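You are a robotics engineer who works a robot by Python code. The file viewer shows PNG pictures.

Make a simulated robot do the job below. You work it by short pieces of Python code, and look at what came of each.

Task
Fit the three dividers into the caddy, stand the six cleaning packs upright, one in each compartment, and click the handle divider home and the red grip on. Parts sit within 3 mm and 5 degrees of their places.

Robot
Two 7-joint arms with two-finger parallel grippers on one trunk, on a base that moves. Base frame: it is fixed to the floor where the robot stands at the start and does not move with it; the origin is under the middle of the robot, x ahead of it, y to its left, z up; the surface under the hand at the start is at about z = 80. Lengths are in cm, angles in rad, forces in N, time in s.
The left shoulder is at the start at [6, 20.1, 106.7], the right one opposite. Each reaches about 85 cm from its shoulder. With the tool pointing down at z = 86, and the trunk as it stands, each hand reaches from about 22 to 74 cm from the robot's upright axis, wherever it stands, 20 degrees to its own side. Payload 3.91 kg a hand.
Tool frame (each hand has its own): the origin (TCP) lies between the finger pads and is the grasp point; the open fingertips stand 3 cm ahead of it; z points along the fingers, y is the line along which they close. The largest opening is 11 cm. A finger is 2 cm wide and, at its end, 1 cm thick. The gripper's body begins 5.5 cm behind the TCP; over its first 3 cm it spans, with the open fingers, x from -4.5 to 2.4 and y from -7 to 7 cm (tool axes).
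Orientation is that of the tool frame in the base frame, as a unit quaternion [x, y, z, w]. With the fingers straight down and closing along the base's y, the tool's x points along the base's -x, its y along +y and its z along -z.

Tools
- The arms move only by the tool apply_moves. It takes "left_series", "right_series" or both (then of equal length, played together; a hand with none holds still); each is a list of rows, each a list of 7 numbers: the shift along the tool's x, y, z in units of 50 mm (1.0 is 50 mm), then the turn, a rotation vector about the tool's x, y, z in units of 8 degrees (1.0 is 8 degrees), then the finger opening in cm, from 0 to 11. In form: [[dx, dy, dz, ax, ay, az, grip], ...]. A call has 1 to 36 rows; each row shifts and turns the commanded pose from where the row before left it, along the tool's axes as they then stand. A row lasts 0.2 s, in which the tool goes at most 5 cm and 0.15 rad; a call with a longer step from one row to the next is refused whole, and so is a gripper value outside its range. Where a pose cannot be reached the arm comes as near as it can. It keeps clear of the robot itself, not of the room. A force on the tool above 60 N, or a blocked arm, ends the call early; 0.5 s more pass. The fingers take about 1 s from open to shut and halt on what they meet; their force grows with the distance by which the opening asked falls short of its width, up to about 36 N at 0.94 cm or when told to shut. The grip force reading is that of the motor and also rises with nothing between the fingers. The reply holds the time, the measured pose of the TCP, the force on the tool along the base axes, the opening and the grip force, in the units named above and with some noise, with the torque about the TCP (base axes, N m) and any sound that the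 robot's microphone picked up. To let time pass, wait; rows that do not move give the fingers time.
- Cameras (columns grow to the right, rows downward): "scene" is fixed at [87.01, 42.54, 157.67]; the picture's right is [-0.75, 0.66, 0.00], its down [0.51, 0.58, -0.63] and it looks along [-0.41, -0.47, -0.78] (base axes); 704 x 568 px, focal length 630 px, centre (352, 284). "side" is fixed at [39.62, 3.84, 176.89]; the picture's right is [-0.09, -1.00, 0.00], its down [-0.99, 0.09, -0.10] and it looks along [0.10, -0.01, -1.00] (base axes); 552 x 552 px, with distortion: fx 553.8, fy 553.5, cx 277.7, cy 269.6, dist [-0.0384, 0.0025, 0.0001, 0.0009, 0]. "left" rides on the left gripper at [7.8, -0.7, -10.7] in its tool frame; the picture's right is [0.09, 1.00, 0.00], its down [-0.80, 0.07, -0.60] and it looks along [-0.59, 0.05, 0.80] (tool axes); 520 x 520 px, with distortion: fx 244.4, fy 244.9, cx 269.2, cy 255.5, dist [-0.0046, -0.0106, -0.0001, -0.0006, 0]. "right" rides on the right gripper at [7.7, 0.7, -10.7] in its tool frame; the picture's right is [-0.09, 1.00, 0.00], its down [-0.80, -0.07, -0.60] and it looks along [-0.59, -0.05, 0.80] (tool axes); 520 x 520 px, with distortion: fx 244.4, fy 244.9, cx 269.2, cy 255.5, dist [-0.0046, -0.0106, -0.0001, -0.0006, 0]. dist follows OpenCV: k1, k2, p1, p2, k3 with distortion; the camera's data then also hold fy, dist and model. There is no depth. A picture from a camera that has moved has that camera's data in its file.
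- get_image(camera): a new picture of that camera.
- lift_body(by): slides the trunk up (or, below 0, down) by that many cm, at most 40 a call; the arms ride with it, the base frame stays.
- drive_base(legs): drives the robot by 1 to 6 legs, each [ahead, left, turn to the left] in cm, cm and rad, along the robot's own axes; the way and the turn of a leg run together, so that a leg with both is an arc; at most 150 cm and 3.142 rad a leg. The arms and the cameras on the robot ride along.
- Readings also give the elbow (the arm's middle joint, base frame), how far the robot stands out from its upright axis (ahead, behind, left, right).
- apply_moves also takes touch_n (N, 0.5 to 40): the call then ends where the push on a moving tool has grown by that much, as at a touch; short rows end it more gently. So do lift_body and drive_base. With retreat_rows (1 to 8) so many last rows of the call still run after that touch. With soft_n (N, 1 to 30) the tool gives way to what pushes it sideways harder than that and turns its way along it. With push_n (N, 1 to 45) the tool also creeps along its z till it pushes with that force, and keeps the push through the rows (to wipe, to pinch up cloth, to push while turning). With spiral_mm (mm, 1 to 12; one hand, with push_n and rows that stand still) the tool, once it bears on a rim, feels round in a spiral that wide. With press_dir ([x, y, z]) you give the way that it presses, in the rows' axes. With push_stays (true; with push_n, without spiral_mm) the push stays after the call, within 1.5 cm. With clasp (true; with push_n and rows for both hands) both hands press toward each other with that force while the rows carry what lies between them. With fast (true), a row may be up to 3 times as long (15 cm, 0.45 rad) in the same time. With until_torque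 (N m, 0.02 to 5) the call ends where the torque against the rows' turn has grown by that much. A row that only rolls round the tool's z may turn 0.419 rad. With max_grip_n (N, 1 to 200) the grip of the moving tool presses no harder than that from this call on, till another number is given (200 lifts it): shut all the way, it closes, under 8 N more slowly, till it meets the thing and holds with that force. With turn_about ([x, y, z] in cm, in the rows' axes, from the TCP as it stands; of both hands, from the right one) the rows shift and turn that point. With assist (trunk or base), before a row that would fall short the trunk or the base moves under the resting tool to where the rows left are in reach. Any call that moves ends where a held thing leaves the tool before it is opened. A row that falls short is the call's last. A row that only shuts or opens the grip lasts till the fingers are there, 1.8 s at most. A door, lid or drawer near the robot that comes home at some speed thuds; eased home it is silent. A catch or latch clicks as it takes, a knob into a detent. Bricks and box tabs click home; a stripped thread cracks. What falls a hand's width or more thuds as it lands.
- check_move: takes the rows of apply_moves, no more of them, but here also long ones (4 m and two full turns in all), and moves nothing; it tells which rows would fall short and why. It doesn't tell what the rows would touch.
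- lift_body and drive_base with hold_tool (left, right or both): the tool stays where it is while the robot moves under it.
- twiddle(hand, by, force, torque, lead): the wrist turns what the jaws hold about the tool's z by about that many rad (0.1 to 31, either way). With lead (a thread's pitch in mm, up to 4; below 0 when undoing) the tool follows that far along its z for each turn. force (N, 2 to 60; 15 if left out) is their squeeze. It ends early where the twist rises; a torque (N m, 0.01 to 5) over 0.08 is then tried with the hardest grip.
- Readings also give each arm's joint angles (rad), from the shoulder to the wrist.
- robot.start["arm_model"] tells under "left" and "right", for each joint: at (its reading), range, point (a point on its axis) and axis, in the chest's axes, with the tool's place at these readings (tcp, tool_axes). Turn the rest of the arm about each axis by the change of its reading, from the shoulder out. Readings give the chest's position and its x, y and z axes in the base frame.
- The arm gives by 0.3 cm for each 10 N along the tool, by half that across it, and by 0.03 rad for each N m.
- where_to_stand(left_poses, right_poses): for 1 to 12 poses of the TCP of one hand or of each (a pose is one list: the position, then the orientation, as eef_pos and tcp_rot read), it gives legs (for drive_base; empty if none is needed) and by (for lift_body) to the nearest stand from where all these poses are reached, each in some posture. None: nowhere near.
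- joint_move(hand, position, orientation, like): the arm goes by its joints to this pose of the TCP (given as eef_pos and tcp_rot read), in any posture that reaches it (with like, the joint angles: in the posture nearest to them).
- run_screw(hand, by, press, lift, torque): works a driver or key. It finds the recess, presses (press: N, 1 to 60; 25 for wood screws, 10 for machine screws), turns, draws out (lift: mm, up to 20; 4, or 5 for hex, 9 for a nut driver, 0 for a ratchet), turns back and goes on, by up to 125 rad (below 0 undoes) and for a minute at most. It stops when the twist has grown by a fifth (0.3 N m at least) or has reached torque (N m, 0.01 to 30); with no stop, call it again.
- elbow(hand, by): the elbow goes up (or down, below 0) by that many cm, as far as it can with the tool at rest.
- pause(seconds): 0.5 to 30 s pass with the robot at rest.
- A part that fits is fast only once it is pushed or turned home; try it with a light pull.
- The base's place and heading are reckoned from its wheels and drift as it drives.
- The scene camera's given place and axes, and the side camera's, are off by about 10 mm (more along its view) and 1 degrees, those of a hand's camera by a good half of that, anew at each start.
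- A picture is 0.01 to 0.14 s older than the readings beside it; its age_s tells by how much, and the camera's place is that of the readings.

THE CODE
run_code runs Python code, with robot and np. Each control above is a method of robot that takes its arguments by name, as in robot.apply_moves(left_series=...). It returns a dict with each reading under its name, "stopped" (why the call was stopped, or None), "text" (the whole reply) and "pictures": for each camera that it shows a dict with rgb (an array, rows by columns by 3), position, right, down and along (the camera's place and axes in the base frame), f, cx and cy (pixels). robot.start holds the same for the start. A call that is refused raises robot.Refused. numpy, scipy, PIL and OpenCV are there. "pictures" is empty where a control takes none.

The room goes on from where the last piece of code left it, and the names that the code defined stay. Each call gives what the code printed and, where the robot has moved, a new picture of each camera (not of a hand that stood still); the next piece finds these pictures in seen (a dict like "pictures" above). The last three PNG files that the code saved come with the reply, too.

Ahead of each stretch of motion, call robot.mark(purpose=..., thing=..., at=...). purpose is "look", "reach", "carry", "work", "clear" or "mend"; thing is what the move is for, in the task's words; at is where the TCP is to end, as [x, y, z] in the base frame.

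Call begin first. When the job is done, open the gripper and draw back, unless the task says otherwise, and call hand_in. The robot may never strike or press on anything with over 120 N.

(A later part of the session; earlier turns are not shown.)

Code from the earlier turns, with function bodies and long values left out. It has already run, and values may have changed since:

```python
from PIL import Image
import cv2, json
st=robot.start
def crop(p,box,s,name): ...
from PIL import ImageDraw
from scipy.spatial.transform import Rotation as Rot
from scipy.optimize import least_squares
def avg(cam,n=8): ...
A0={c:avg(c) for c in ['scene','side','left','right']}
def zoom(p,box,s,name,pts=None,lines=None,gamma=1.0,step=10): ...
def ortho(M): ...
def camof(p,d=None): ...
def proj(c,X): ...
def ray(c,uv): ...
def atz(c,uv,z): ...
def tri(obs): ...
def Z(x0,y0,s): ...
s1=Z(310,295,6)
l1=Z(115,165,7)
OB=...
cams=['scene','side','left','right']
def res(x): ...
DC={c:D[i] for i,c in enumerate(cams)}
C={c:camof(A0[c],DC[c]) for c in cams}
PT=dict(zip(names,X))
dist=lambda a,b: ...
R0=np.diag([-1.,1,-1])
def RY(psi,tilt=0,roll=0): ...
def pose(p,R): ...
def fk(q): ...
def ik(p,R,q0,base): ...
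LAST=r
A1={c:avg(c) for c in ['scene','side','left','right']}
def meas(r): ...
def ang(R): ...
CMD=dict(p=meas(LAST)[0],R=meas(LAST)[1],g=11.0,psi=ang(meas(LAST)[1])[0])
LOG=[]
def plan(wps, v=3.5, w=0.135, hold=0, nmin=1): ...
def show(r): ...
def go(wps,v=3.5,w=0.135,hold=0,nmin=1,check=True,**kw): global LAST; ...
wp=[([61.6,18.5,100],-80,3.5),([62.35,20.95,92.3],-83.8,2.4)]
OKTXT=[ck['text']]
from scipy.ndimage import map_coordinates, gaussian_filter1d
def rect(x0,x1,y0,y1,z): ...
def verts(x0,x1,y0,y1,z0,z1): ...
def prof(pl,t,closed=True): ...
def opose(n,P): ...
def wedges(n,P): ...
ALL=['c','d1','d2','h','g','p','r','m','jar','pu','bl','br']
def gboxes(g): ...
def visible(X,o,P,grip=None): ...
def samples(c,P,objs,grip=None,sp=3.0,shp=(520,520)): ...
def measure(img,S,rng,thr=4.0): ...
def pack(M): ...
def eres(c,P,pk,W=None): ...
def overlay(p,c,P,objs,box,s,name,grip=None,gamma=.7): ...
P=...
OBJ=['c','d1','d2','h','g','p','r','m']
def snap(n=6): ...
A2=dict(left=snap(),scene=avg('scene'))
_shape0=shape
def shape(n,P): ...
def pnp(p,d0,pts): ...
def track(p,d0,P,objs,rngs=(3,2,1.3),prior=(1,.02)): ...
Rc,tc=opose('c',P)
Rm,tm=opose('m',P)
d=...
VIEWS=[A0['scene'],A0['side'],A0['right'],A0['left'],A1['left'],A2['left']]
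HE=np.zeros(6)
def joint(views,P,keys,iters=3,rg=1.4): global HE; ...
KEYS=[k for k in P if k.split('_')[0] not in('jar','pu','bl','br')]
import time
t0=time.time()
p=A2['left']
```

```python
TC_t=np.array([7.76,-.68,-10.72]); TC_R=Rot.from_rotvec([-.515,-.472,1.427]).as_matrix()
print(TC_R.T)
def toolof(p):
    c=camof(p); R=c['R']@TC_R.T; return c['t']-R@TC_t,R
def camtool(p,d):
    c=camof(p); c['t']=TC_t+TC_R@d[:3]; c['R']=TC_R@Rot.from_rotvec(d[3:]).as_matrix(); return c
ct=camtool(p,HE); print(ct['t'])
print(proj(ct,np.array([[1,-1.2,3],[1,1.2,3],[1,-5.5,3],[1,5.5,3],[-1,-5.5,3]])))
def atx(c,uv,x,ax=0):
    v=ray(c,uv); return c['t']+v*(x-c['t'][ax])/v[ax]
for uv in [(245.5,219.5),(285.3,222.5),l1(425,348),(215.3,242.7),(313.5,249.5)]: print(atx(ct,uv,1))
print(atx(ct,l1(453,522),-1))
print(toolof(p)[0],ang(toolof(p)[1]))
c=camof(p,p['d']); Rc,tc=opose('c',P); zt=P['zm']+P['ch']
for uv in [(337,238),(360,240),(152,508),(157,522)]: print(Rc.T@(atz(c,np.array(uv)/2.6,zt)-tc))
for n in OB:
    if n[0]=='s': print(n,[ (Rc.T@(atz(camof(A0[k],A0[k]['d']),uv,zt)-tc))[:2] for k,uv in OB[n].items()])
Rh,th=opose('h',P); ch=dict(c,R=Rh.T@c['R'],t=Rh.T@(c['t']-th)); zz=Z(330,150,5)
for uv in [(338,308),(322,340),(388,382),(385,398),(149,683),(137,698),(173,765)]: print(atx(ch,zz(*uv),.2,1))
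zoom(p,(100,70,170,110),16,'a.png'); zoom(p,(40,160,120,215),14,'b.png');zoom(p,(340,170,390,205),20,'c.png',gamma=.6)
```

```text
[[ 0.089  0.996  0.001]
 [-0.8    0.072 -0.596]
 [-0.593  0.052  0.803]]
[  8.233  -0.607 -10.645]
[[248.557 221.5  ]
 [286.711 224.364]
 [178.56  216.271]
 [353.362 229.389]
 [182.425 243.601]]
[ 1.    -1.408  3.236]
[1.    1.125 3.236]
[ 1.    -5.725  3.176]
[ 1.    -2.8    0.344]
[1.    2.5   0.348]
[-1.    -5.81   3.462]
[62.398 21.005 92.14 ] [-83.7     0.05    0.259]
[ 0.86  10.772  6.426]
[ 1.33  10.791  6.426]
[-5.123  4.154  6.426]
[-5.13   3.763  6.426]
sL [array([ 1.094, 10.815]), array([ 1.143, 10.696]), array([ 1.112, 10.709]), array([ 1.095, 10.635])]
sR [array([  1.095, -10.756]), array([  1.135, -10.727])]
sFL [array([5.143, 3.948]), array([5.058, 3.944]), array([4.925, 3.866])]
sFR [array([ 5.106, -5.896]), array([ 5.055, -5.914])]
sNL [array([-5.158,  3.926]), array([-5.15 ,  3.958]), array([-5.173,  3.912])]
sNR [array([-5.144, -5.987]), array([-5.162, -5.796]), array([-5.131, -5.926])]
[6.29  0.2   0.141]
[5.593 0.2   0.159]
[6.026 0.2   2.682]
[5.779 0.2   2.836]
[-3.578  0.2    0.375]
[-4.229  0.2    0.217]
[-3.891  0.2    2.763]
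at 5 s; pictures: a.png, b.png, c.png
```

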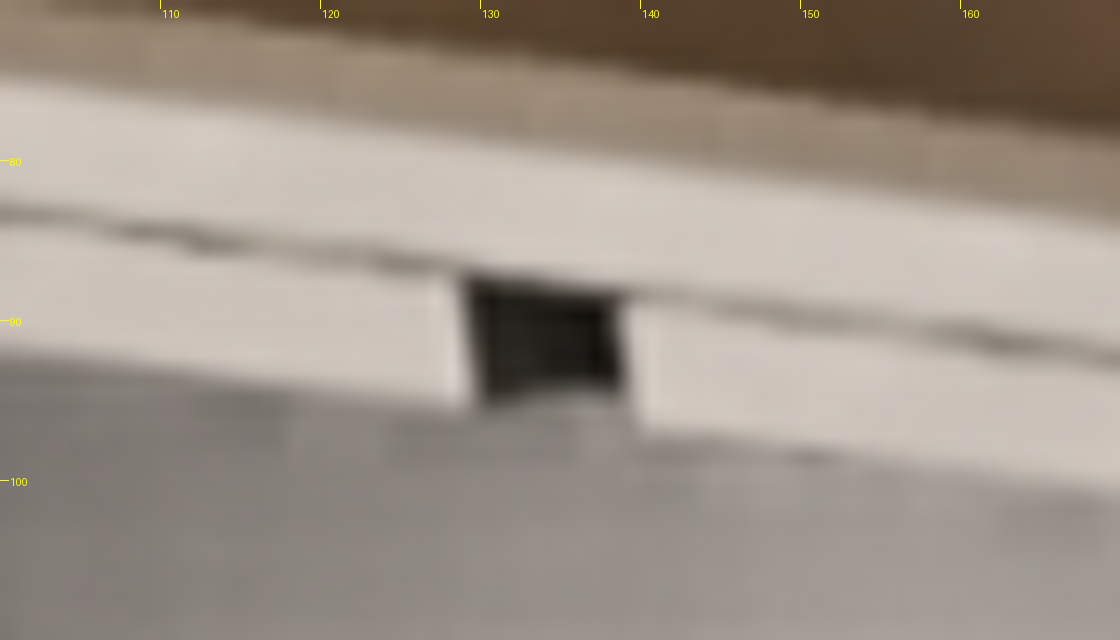

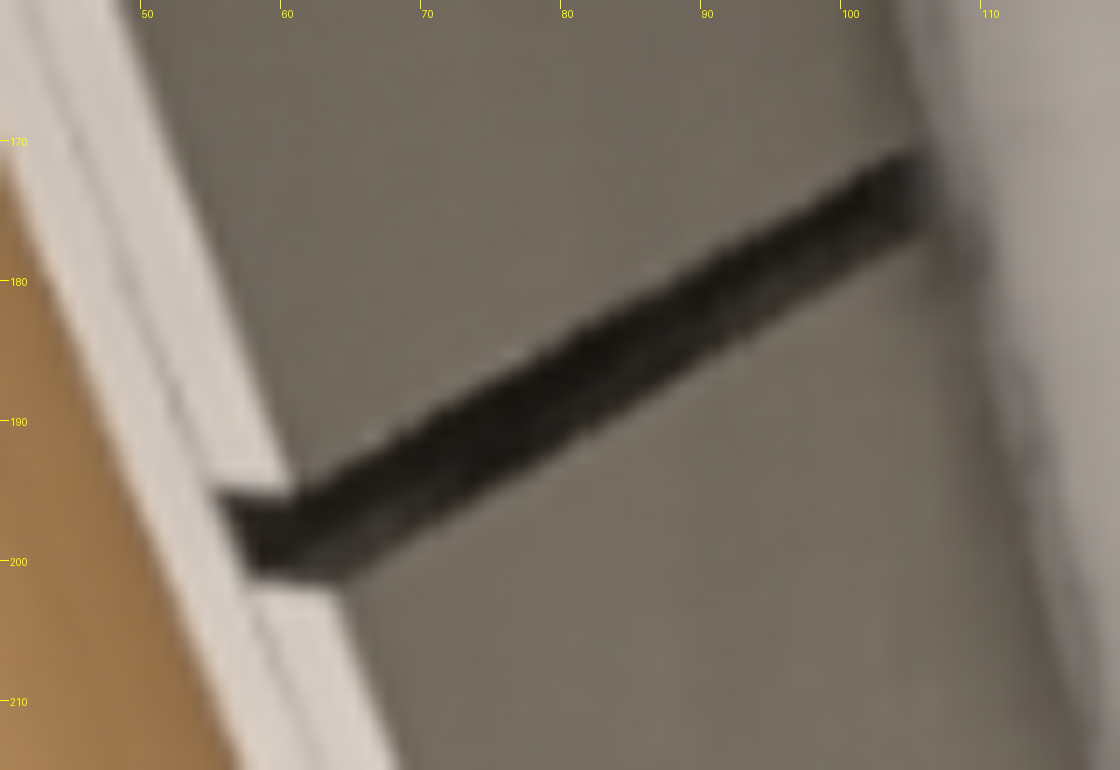

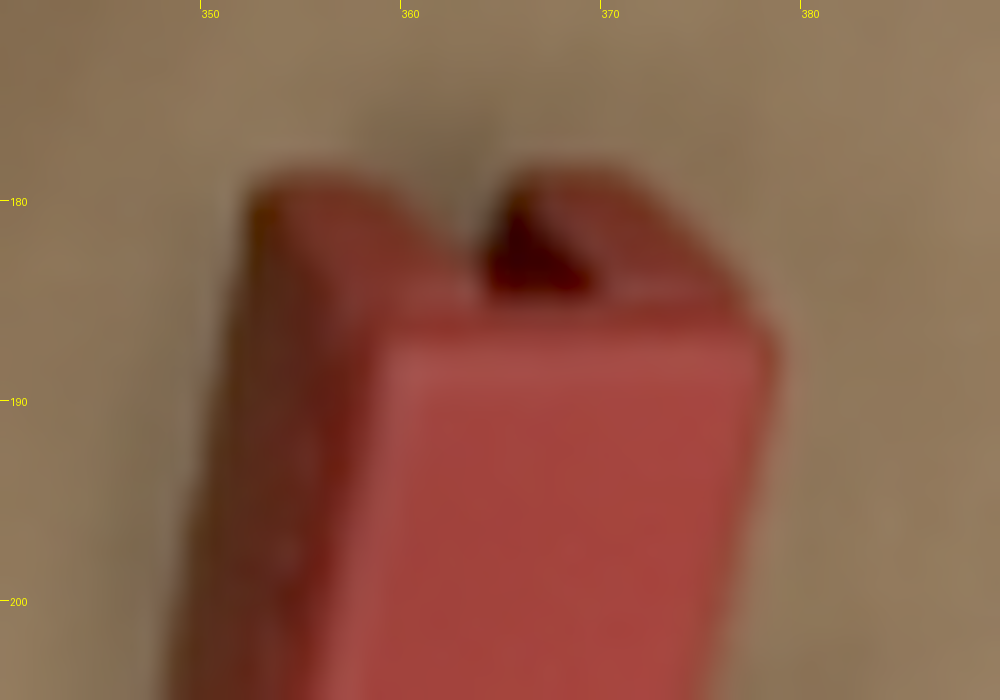

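```python
g=cv2.cvtColor(p['rgb'],cv2.COLOR_RGB2GRAY).astype(float)
def darkc(u,v,r=2.6):
    for _ in range(5):
        yy,xx=np.mgrid[-r:r+.01:.2,-r:r+.01:.2]; a=map_coordinates(g,[v+yy-.5,u+xx-.5],order=1); m=(xx**2+yy**2<r*r)
        w=np.clip(np.percentile(a[m],60)-a,0,None)*m; u+=(w*xx).sum()/w.sum(); v+=(w*yy).sum()/w.sum()
    return (u,v)
sc=[darkc(*q) for q in [(104,323.5),(179,327),(352.7,334),(420,337)]]; print(sc)
SYM=[((245.5,219.5),(285.3,222.5),1),((215.3,242.7),(313.5,249.5),1),(sc[0],sc[3],2.2),(sc[1],sc[2],2.2)]
def symres(d):
    ct=camtool(A2['left'],d); r=[]
    for a,b,x in SYM:
        A,B=atx(ct,a,x),atx(ct,b,x); r+=[(A[1]+B[1])/2/.02,(A[2]-B[2])/.05]
    r.append((atx(ct,SYM[0][0],1)[2]-3)/.25)
    return np.array(r)
print(symres(HE))
import inspect
def joint(views,P,keys,iters=2,rg=1.4):
    global HE
    for it in range(iters):
        PK=[]
        for p in views:
            S=samples(camof(p,p['d']),{**P,**p.get('over',{})},p.get('objs',OBJ),(*p['tool'],p['g']) if 'tool' in p else None,shp=p['rgb'].shape)
            if 'mask' in p: S=[s for s in S if not p['mask'](*s[3])]
            PK.append(pack(measure(p['rgb'],S,rg)))
        x0=np.r_[HE,np.concatenate([p['d'] for p in views]),[P[k] for k in keys]]; nv=len(views)
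        def f(x):
            Q={**P,**dict(zip(keys,x[6+6*nv:]))}; W={n:wedges(n,Q) for n in OBJ}; r=[x[:6]/np.repeat([.35,.007],3),(x[6+6*nv:]-x0[6+6*nv:])/3,symres(x[:6])]
            for i,p in enumerate(views):
                d=x[6+6*i:12+6*i]; r.append(eres(camof(p,d),Q,PK[i],W))
                if p['cam']=='left': r.append((d-x[:6])/np.repeat([.2,.004] if p.get('loose') else [.04,.0015],3))
                else: r.append(d/np.repeat([.8,.012],3))
            return np.concatenate(r)
        s=least_squares(f,x0,x_scale=np.r_[np.tile(np.repeat([1,.02],3),nv+1),np.ones(len(keys))],max_nfev=12)
        HE=s.x[:6].copy(); P.update(zip(keys,s.x[6+6*nv:]))
        for i,p in enumerate(views): p['d']=s.x[6+6*i:12+6*i].copy()
    print('cost',s.cost,len(s.fun),'HE',HE)
    for p in views: print(p['cam'],p['d'][:3],p['d'][3:]*1000)
    print({k:round(float(P[k]),3) for k in keys})
joint(VIEWS,P,KEYS); print(symres(HE))
def truetool(p,d=None):
    c=camof(p,p['d'] if d is None else d); ct=camtool(p,HE); R=c['R']@ct['R'].T; return c['t']-R@ct['t'],R
t,R=truetool(p); print(t,ang(R)); print(R.T@(opose('d1',P)[1]+[0,0,4]-t))
```

```text
[(np.float64(103.43028677703457), np.float64(322.34290785901743)), (np.float64(178.67302841867016), np.float64(325.9941928902086)), (np.float64(352.9972631917324), np.float64(334.22325850398215)), (np.float64(420.17508950012586), np.float64(336.9906924792393))]
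[-7.082 -0.008 -7.494 -0.091 -4.68  -1.002 -5.164 -0.411  0.942]
cost 156.5122133916367 4868 HE [ 0.243 -0.321 -0.3    0.017  0.003  0.008]
scene [0.007 0.406 0.489] [ 3.713  4.679 12.859]
side [ 0.275 -0.185 -0.518] [ -0.181 -11.408   4.271]
right [ 0.144  0.277 -0.563] [ 9.395 -5.757 -4.861]
left [ 0.24  -0.407 -0.355] [18.53   4.292  8.094]
left [ 0.225 -0.334 -0.256] [17.398  2.528  7.784]
left [ 0.248 -0.315 -0.348] [16.667  1.792  7.208]
{'zm': 80.875, 'ca': 5.722, 'cb': 11.336, 'cai': 4.932, 'cbi': 10.562, 'ch': 6.406, 'c_x': 53.693, 'c_y': 16.51, 'c_a': 3.901, 'dl': 5.225, 'dh': 5.786, 'dt': 0.412, 'do': 1.121, 'dw': 0.298, 'd1_x': 62.158, 'd1_y': 21.112, 'd1_a': -83.859, 'd2_x': 67.261, 'd2_y': 3.562, 'd2_a': 164.863, 'hl': 10.888, 'hh': 5.762, 'hm': 5.641, 'hH': 16.229, 'hwl': 4.215, 'hw0': 10.496, 'hw1': 13.991, 'h_x': 75.795, 'h_y': 15.098, 'h_a': 91.208, 'ga': 4.495, 'gb': 2.689, 'gh': 9.969, 'g_x': 68.135, 'g_y': 9.44, 'g_a': -4.178, 'pa': 4.484, 'pb': 1.586, 'ph': 9.49, 'p_x': 53.532, 'p_y': -1.424, 'p_a': 72.998, 'ra': 4.0, 'rb': 0.853, 'rh': 2.114, 'r_x': 71.594, 'r_y': 19.788, 'r_a': 102.475, 'ma': 21.103, 'mb': 21.077, 'm_x': 57.766, 'm_y': 9.684, 'm_a': 1.304, 'hmb': 6.829, 'h_r': -1.367}
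[-0.657  0.252 -1.304  0.365  0.972 -0.48   0.765 -0.125  0.296]
[62.383 21.026 92.183] [-83.71    0.042   0.334]
[ 0.104 -0.172  7.309]
at 5 s; pictures: none, as the robot has not moved
```

```python
robot.mark(purpose='reach',thing='first cross divider',at=[62.13,21.25,86.4])
r=go([([62.15,21.2,90],-83.9,1.8),([62.13,21.25,86.4],-83.95,1.6)],v=2.2)
A3=snap(); A3['d']=track(A3,HE,P,['c','m','r','h','g'])
t,R=truetool(A3); print(A3['d'],t,ang(R)); e=R.T@(opose('d1',P)[1]+[0,0,4]-t); print(e)
def grip(g,**kw):
    global LAST
    LAST=robot.apply_moves(left_series=[[0,0,0,0,0,0,g]],**kw); CMD['g']=g; show(LAST); return LAST
if abs(e[1])<.13:
    grip(0); A4=snap()
```

```text
t 6.9 pos [62.08 21.35 86.46] ang [-83.838   0.009   0.162] | cmd [62.13 21.25 86.4 ] [-83.95   0.    -0.  ] 
  F [-0.7, 0.5, 0.1] T [-0.03, 0.01, 0.02] grip 1.67 0.0 stop None q [0.492, 0.471, -0.199, 1.866, -0.319, 0.62, -1.283] chest [7.06, 4.93, 106.67]
   ["left joints allow a turn about the tool's z of: [2.094, -5.411]"]
[ 0.25  -0.316 -0.178  0.016  0.002  0.008] [62.119 21.298 86.403] [-84.055   0.074   0.217]
[-0.192  0.025  1.527]
t 7.7 pos [62.03 21.35 86.46] ang [-83.838   0.009   0.162] | cmd [62.13 21.25 86.4 ] [-83.95   0.    -0.  ] 
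  F [0.8, -0.3, 0.6] T [0.01, 0.0, 0.01] grip 0.3 35.8 stop None q [0.492, 0.471, -0.199, 1.868, -0.319, 0.621, -1.283] chest [7.05, 4.93, 106.67]
   ['left_mean force: [-0.24, -0.01, 0.08]', "left joints allow a turn about the tool's z of: [2.094, -5.411]"]
at 8 s; pictures: scene, left, side
```

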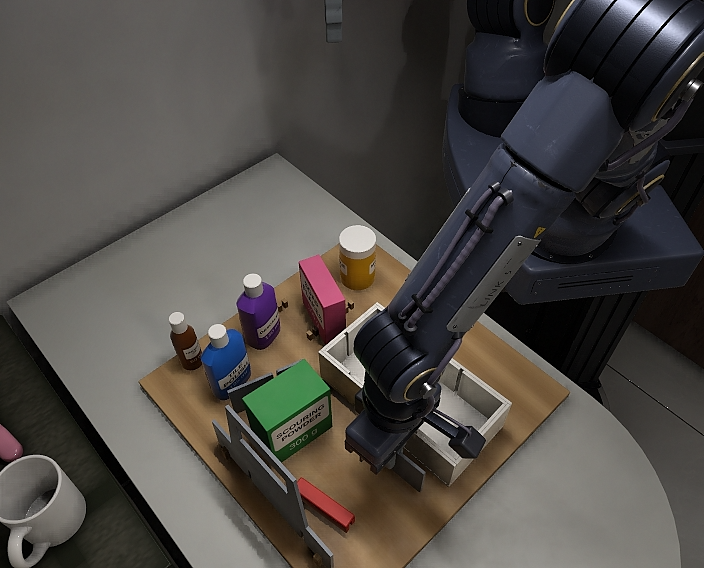

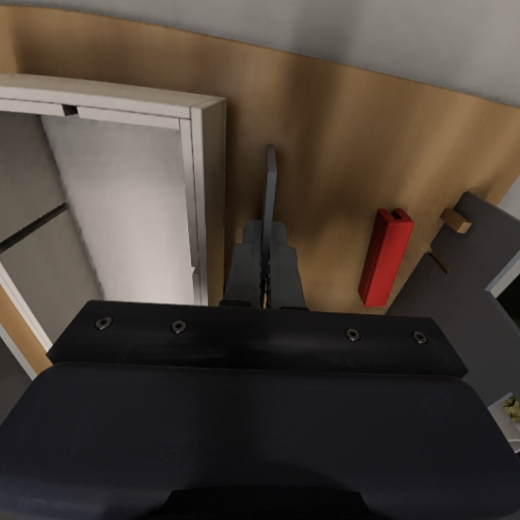

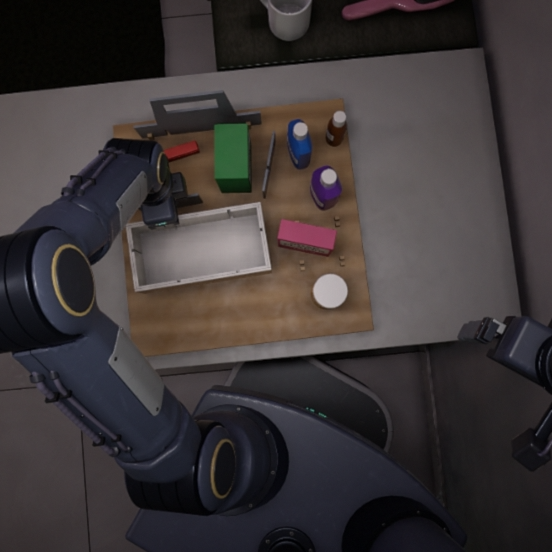

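```python
def cw(u,v,z=0):
    Rc,tc=opose('c',P); q=tc+Rc@[u,v,0]; q[2]=z; return q
robot.mark(purpose='carry',thing='first cross divider',at=list(map(float,cw(-.19,3.92,86.8))))
r=go([([62.13,21.25,92.5],-83.95,None),([60.5,21.1,95.2],-68,None),(cw(0.3,3.92,95),-2,None),(cw(-.19,3.92,93.3),3.9,None)])
A5=snap(); A5s=avg('scene'); A5d=avg('side')
P0d=dict(P)
```

```text
t 11.3 pos [53.25 20.4  93.5 ] ang [ 3.551  0.225 -0.122] | cmd [53.237 20.408 93.3  ] [ 3.9  0.  -0. ] 
  F [0.1, 0.9, 0.3] T [0.0, 0.02, 0.0] grip 0.3 35.7 stop None q [0.215, 0.131, -0.386, 2.157, -0.38, 0.7, 0.344] chest [7.02, 4.93, 106.67]
   ["left joints allow a turn about the tool's z of: [3.316, -4.014]"]
at 11 s; pictures: scene, left, side
```

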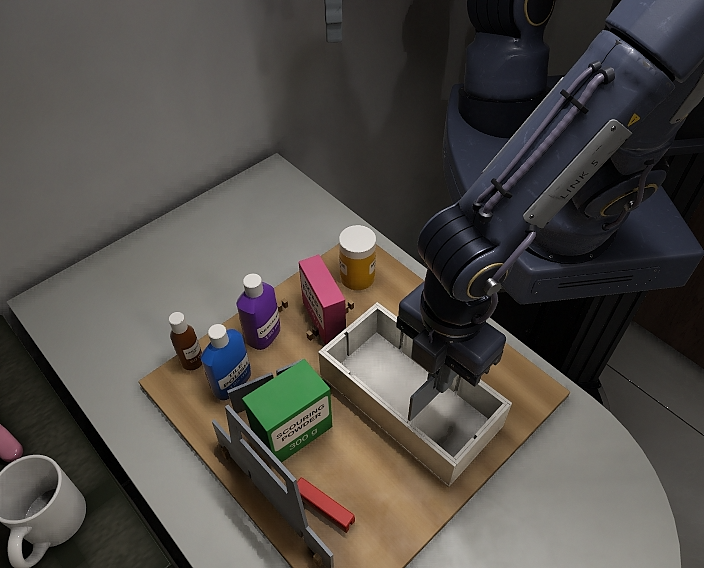

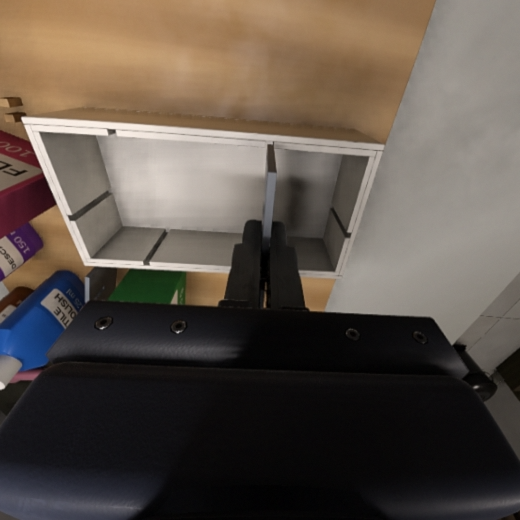

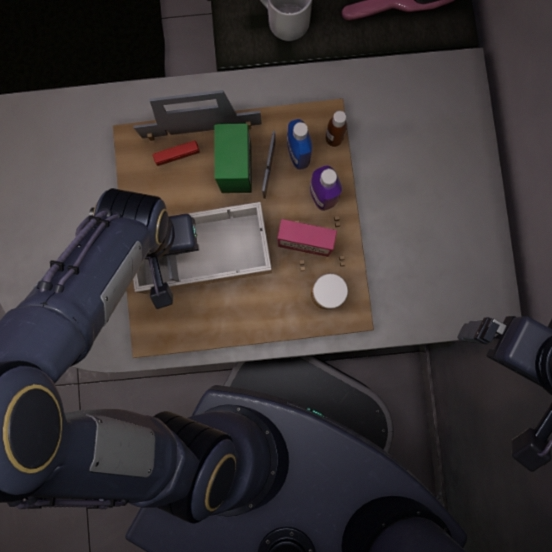

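```python
def setpose(n,R,t):
    e=Rot.from_matrix(R).as_euler('ZYX',degrees=True)
    return {n+'_x':t[0],n+'_y':t[1],n+'_z':t[2]-P['zm'],n+'_a':e[0],n+'_p':e[1],n+'_r':e[2]}
def inhand(n,p):
    t,R=truetool(p); Ro,to=opose(n,P); return R.T@Ro,R.T@(to-t)
def heldpose(n,H,p):
    t,R=truetool(p); return setpose(n,R@H[0],t+R@H[1])
def rel(n,Q):
    Rc,tc=opose('c',Q); R,t=opose(n,Q); return Rc.T@(t-tc),Rot.from_matrix(Rc.T@R).as_euler('ZYX',degrees=True)
A4['d']=track(A4,HE,P,['c','m','r','h','g']); A4['objs']=['c','m','r','h','g']
H=inhand('d1',A4); print(H)
A5['d']=HE.copy(); A5['over']=heldpose('d1',H,A5); A5['objs']=['c','m','g','p','d2']
A5['d']=track(A5,HE,{**P,**A5['over']},A5['objs']); print(A5['d'])
VIEWS+=[A4,A5]; joint(VIEWS,P,KEYS)
H=inhand('d1',A4); print(H)
Q={**P,**heldpose('d1',H,A5)}; print(rel('d1',Q)); t,R=truetool(A5); print(t,ang(R))
overlay(A5,camof(A5,A5['d']),Q,['c','d1'],(230,120,310,240),10,'a.png',grip=(*A5['tool'],.4))
overlay(A5s,camof(A5s,A0['scene']['d']),Q,['c','d1'],(390,350,480,440),12,'b.png')
zoom(A5,(250,125,295,185),20,'c.png',gamma=.6)
```

```text
(array([[-1.   ,  0.003,  0.001],
       [ 0.003,  1.   , -0.005],
       [-0.001, -0.005, -1.   ]]), array([-0.204,  0.108,  5.518]))
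[ 0.11  -0.387 -0.225  0.017  0.007  0.008]
cost 196.10196462518223 5935 HE [ 0.232 -0.318 -0.304  0.017  0.004  0.008]
scene [0.073 0.414 0.469] [ 3.976  4.385 12.787]
side [ 0.22  -0.153 -0.526] [  0.206 -11.403   3.939]
right [ 0.173  0.318 -0.569] [ 9.577 -5.008 -4.765]
left [ 0.26  -0.36  -0.396] [18.73   4.802  8.071]
left [ 0.229 -0.329 -0.285] [17.673  3.894  8.095]
left [ 0.233 -0.306 -0.425] [16.921  2.262  7.336]
left [ 0.223 -0.309 -0.251] [16.768  2.644  7.923]
left [ 0.211 -0.337 -0.257] [17.215  4.881  7.275]
{'zm': 80.967, 'ca': 5.715, 'cb': 11.329, 'cai': 4.927, 'cbi': 10.557, 'ch': 6.391, 'c_x': 53.687, 'c_y': 16.557, 'c_a': 3.909, 'dl': 5.223, 'dh': 5.777, 'dt': 0.412, 'do': 1.12, 'dw': 0.298, 'd1_x': 62.144, 'd1_y': 21.157, 'd1_a': -83.85, 'd2_x': 67.239, 'd2_y': 3.619, 'd2_a': 164.958, 'hl': 10.884, 'hh': 5.77, 'hm': 5.629, 'hH': 16.206, 'hwl': 4.212, 'hw0': 10.481, 'hw1': 13.969, 'h_x': 75.767, 'h_y': 15.153, 'h_a': 91.228, 'ga': 4.491, 'gb': 2.685, 'gh': 9.948, 'g_x': 68.12, 'g_y': 9.5, 'g_a': -4.216, 'pa': 4.478, 'pb': 1.58, 'ph': 9.471, 'p_x': 53.527, 'p_y': -1.368, 'p_a': 73.031, 'ra': 3.997, 'rb': 0.857, 'rh': 2.078, 'r_x': 71.585, 'r_y': 19.839, 'r_a': 102.445, 'ma': 21.082, 'mb': 21.057, 'm_x': 57.758, 'm_y': 9.747, 'm_a': 1.335, 'hmb': 6.824, 'h_r': -1.35}
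(array([[-1.   ,  0.004,  0.002],
       [ 0.004,  1.   , -0.005],
       [-0.002, -0.005, -1.   ]]), array([-0.2  ,  0.109,  5.498]))
(array([-0.027,  4.034,  6.937]), array([-0.239,  0.119,  0.476]))
[53.215 20.442 93.402] [ 3.462  0.23  -0.194]
at 11 s; pictures: a.png, b.png, c.png
```

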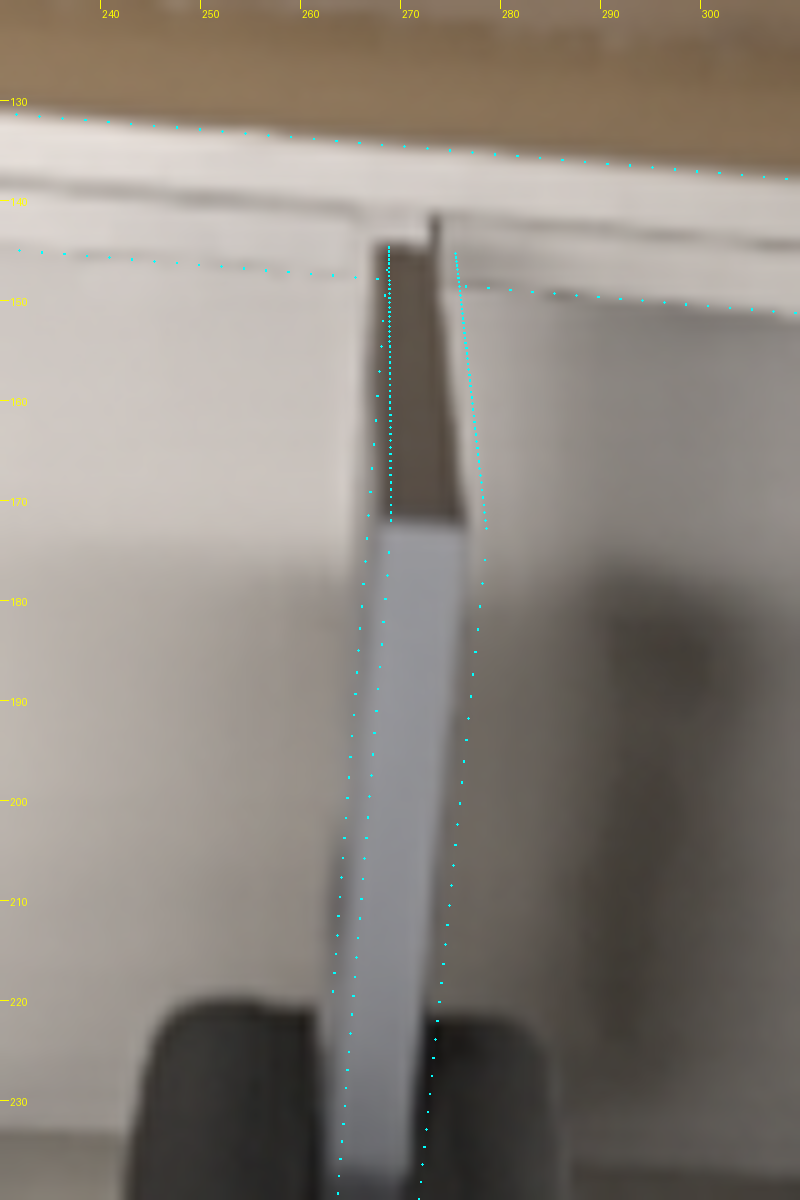

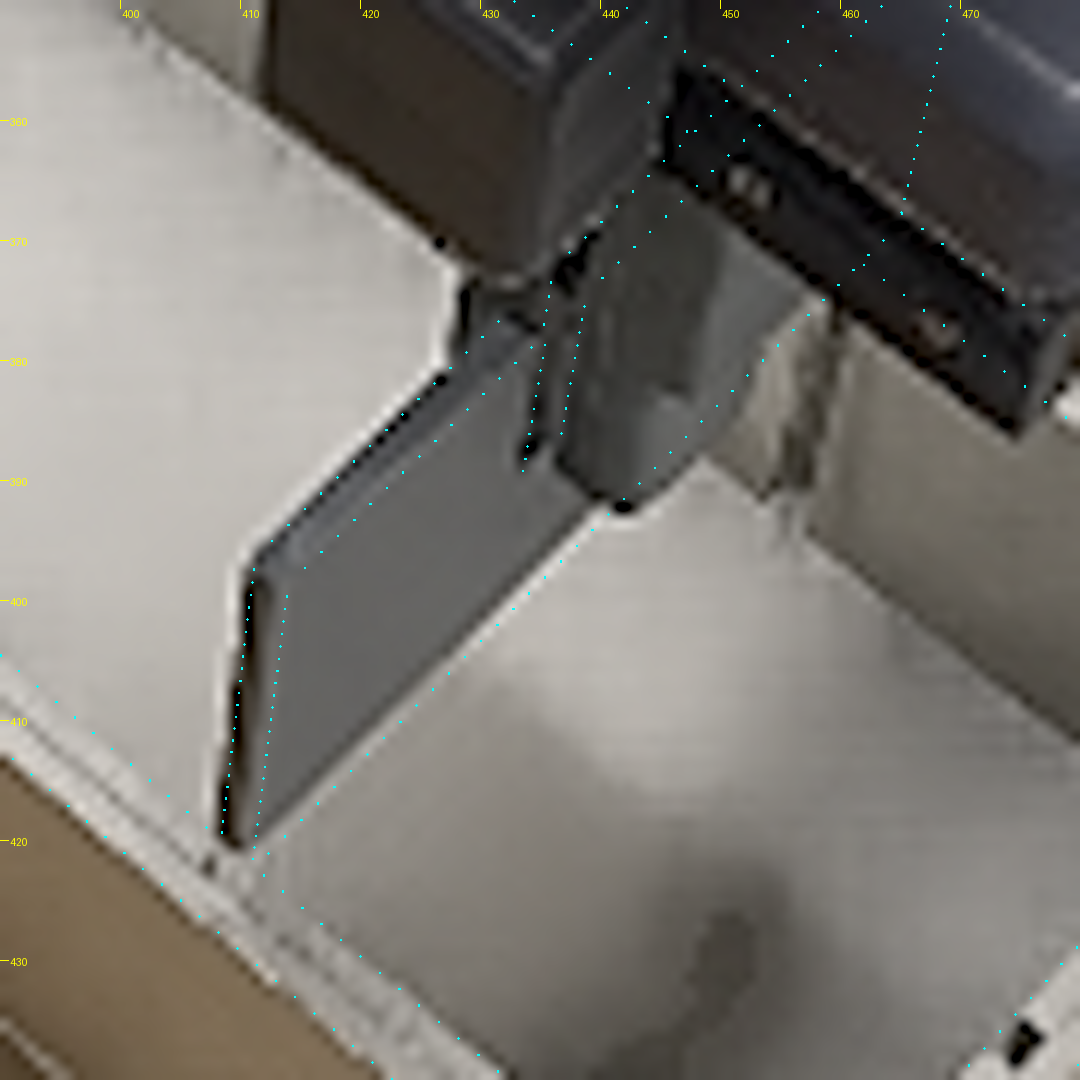

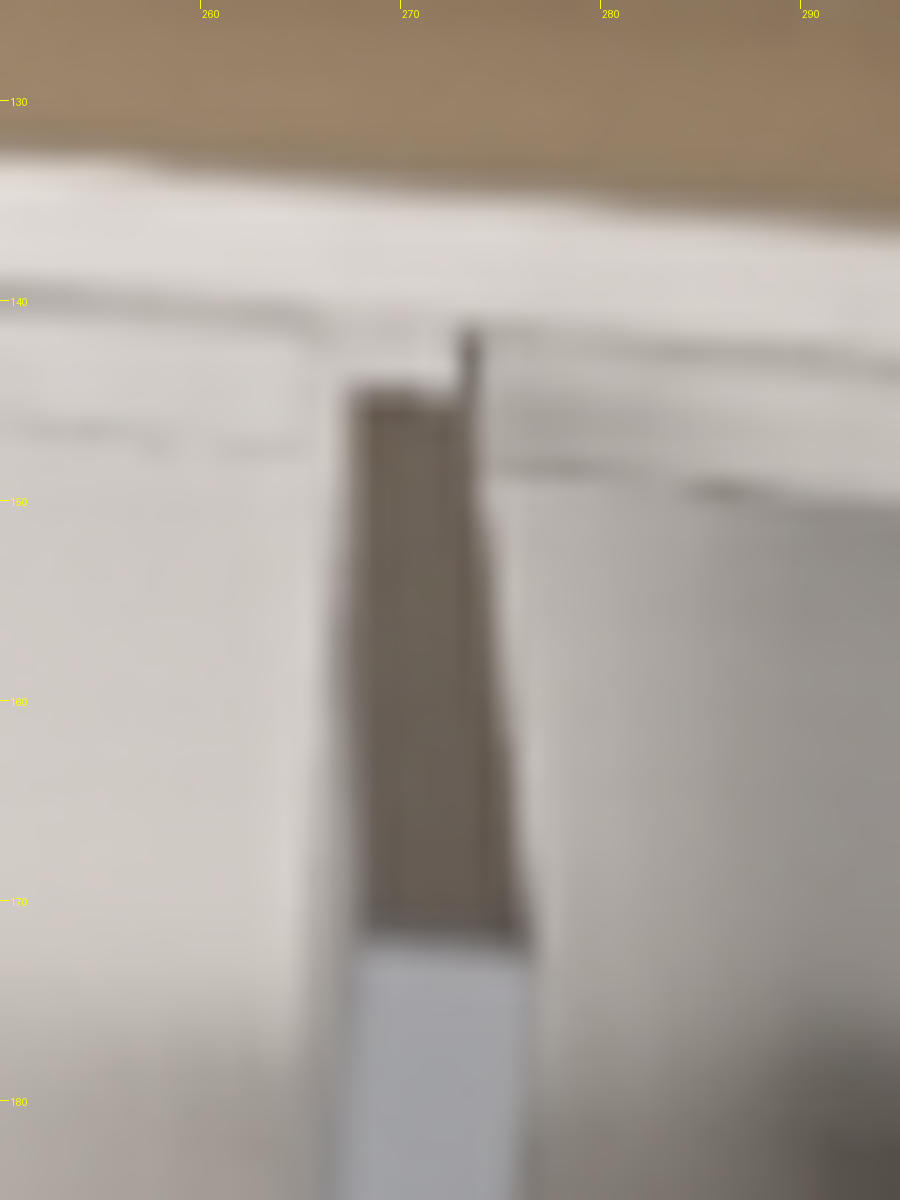

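```python
H=(R0.copy(),np.array([-.2,0,5.5]))
def state(n,H,objs=['c','m'],n_=4):
    p=snap(n_); p['d']=HE.copy(); p['objs']=objs; p['over']=heldpose(n,H,p)
    p['d']=track(p,HE,{**P,**p['over']},objs,prior=(.1,.003)); p['over']=heldpose(n,H,p); Q={**P,**p['over']}
    t,R=truetool(p); print('rel',rel(n,Q),'tool',t,ang(R),'d',p['d'][:3]-HE[:3],1000*(p['d'][3:]-HE[3:])); return p,Q
print(rel('d1',{**P,**heldpose('d1',H,A5)}))
b=CMD['p']+[.02,0,0]
r=go([(b+[0,0,-.25],4.3,None),(b+[0,0,-1.5],4.3,None)],v=.35,touch_n=4)
p,Q=state('d1',H)
if not r['stopped']:
    r=go([(b+[0,0,-6.8],4.3,None)],v=.5,touch_n=5)
    p,Q=state('d1',H)
```

```text
(array([-0.028,  3.926,  6.934]), array([-0.447,  0.23 ,  0.194]))
t 12.9 pos [53.26 20.43 91.8 ] ang [ 3.899 -0.107  0.233] | cmd [53.257 20.408 91.8  ] [ 4.3  0.  -0. ] 
  F [0.5, -1.1, -0.6] T [-0.01, -0.01, 0.01] grip 0.3 36.3 stop None q [0.234, 0.175, -0.393, 2.173, -0.368, 0.63, 0.333] chest [7.02, 4.93, 106.67]
   ["left joints allow a turn about the tool's z of: [3.491, -4.014]"]
rel (array([0.03 , 3.914, 5.351]), array([ 0.053, -0.068, -0.128])) tool [53.243 20.462 91.817] [ 3.962 -0.068  0.128] d [-0.025 -0.099  0.101] [-0.752 -0.167  2.442]
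t 16.0 pos [53.09 20.41 87.07] ang [ 3.899 -0.107  0.233] | cmd [53.09 20.41 87.07] [ 4.3  0.  -0. ] 
  F [2.1, 0.6, -0.3] T [0.05, 0.04, 0.05] grip 0.3 36.5 stop stopped in row 13 (left hand): the force on the tool changed by as much as was asked; the commanded pose now lies on the row's line, as far along as the tool got q [0.293, 0.325, -0.396, 2.194, -0.346, 0.45, 0.311] chest [7.04, 4.92, 106.67]
   ["left joints allow a turn about the tool's z of: [3.84, -4.014]", "stopped in row 13 (left hand): the force on the tool changed by as much as was asked; the commanded pose now lies on the row's line, as far along as the tool got"]
rel (array([-0.063,  3.87 ,  0.635]), array([ 0.05 ,  0.044, -0.1  ])) tool [53.164 20.41  87.102] [3.959 0.044 0.1  ] d [-0.005 -0.098  0.039] [1.688 0.866 1.511]
at 16 s; pictures: scene, left, side
```

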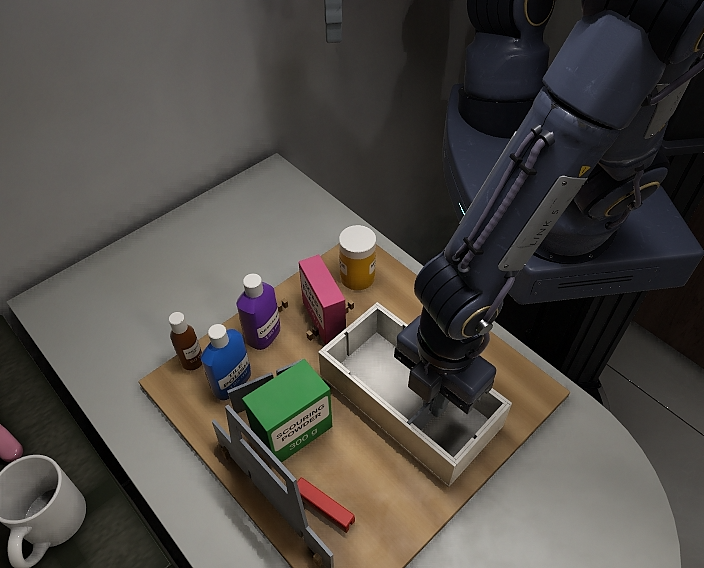

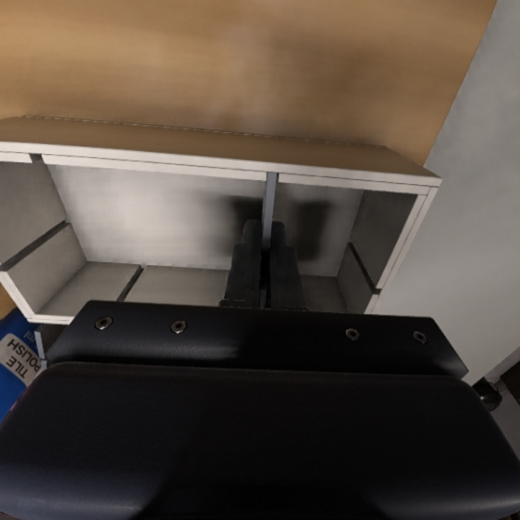

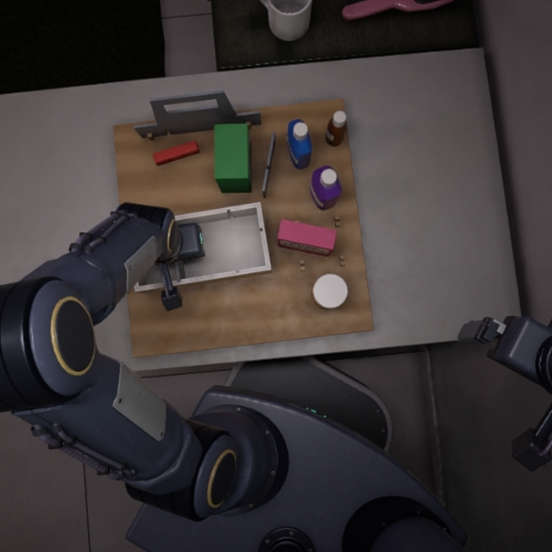

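```python
CMD['p']=np.array([b[0],b[1],87.09])
def go(wps,v=3.5,w=0.135,hold=0,nmin=1,check=True,**kw):
    global LAST
    rows,new=plan(wps,v,w,hold,nmin)
    if check and len(rows)>4:
        t=robot.check_move(left_series=rows)['text']
        if t!=OKTXT[0]:
            print('CHECK:',t); raise RuntimeError('check')
    p0,R_=CMD['p'].copy(),CMD['R'].copy(); psi0=CMD['psi']
    r=robot.apply_moves(left_series=rows,**kw); LAST=r
    CMD.update(new)
    if r['stopped']:
        m=meas(r)[0]; best=(1e9,)
        for row in rows:
            dp=R_@np.array(row[:3])*5; a=np.radians(np.array(row[3:6])*8)
            s=np.clip((m-p0)@dp/(dp@dp+1e-12),0,1); e=np.linalg.norm(p0+s*dp-m)
            if e<best[0]: best=(e,p0+s*dp,R_@Rot.from_rotvec(s*a).as_matrix())
            p0=p0+dp; R_=R_@Rot.from_rotvec(a).as_matrix()
        CMD['p'],CMD['R']=best[1],best[2]
    LOG.append((dict(CMD),{k:v for k,v in r.items() if k!='pictures'})); show(r); return r
def local(c,n,Q=None):
    R,t=opose(n,Q or P); return dict(c,R=R.T@c['R'],t=R.T@(c['t']-t))
CS=camof(A0['scene'],A0['scene']['d']); CD=camof(A0['side'],A0['side']['d'])
print(atx(local(CS,'c'),s1(400,228),-4.93),atx(local(CS,'c'),s1(700,462),-4.93))
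cl=local(camof(p,p['d']),'c'); print(atx(cl,(86.5,261.5),4.93),atx(cl,(86.5,261.5),-10.56,1),atx(cl,(180,267.5),4.93))
Ls=[[tuple(proj(cl,[4.93,v,z])[0]) for v in (-10.56,-8)] for z in (.4,.6)]+[[tuple(proj(cl,[u,-10.56,z])[0]) for u in (4.93,2.5)] for z in (.4,.6)]
zoom(p,(50,210,170,290),10,'a.png',lines=Ls)
zoom(p,(245,155,305,200),16,'b.png')
```

```text
[ -4.93  -10.518   0.479] [-4.93  -1.064  0.461]
[  4.93  -10.583   0.689] [  4.908 -10.56    0.716] [ 4.93  -2.909  0.69 ]
at 16 s; pictures: a.png, b.png
```

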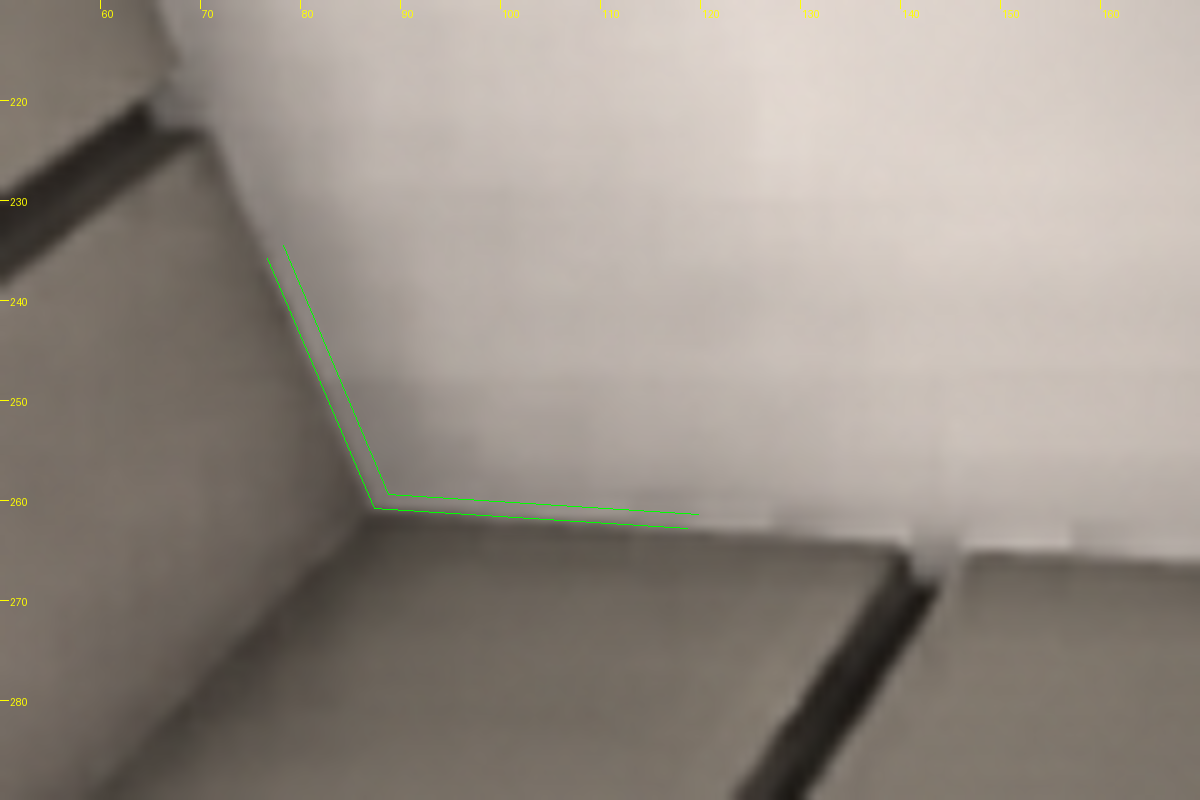

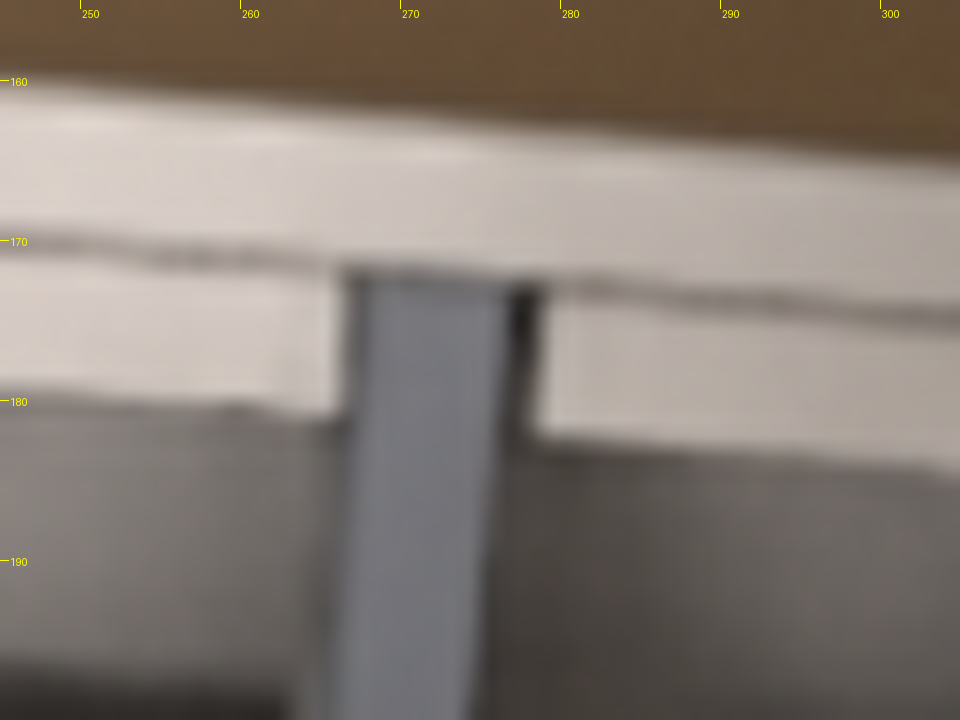

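```python
Rc,tc=opose('c',P)
old={k:P[k] for k in ('d1_x','d1_y','d1_a')}
for n,m in [('jar','jar'),('purple','pu'),('blue','bl'),('brown','br')]:
    obs=[(camof(A0[k],A0[k]['d']),uv) for k,uv in OB[n].items()]
    X=tri(obs); P[m+'_x'],P[m+'_y']=X[:2]; P[m+'H']=X[2]-P['zm']; print(n,X,P[m+'H'])
R2,t2=opose('d2',P); g2=t2+R2@[.45,0,0]
print(g2,RY(-15.04).T@(np.array([P['bl_x'],P['bl_y'],0])-g2))
p1=A1['left']; zoom(p1,(222,170,332,300),9,'a.png',gamma=.6)
zoom(A0['side'],(280,105,352,215),11,'b.png',gamma=.6)
zoom(A0['scene'],(160,265,290,405),8,'c.png',gamma=.6)
```

```text
jar [44.248 -4.187 89.916] 8.949704527232228
purple [61.761 -5.426 93.401] 12.434722788554296
blue [69.751 -1.815 93.301] 12.333979845008827
brown [71.951 -8.414 91.373] 10.406662856524122
[66.804  3.736 80.967] [-4.286 -4.596 80.967]
at 16 s; pictures: a.png, b.png, c.png
```

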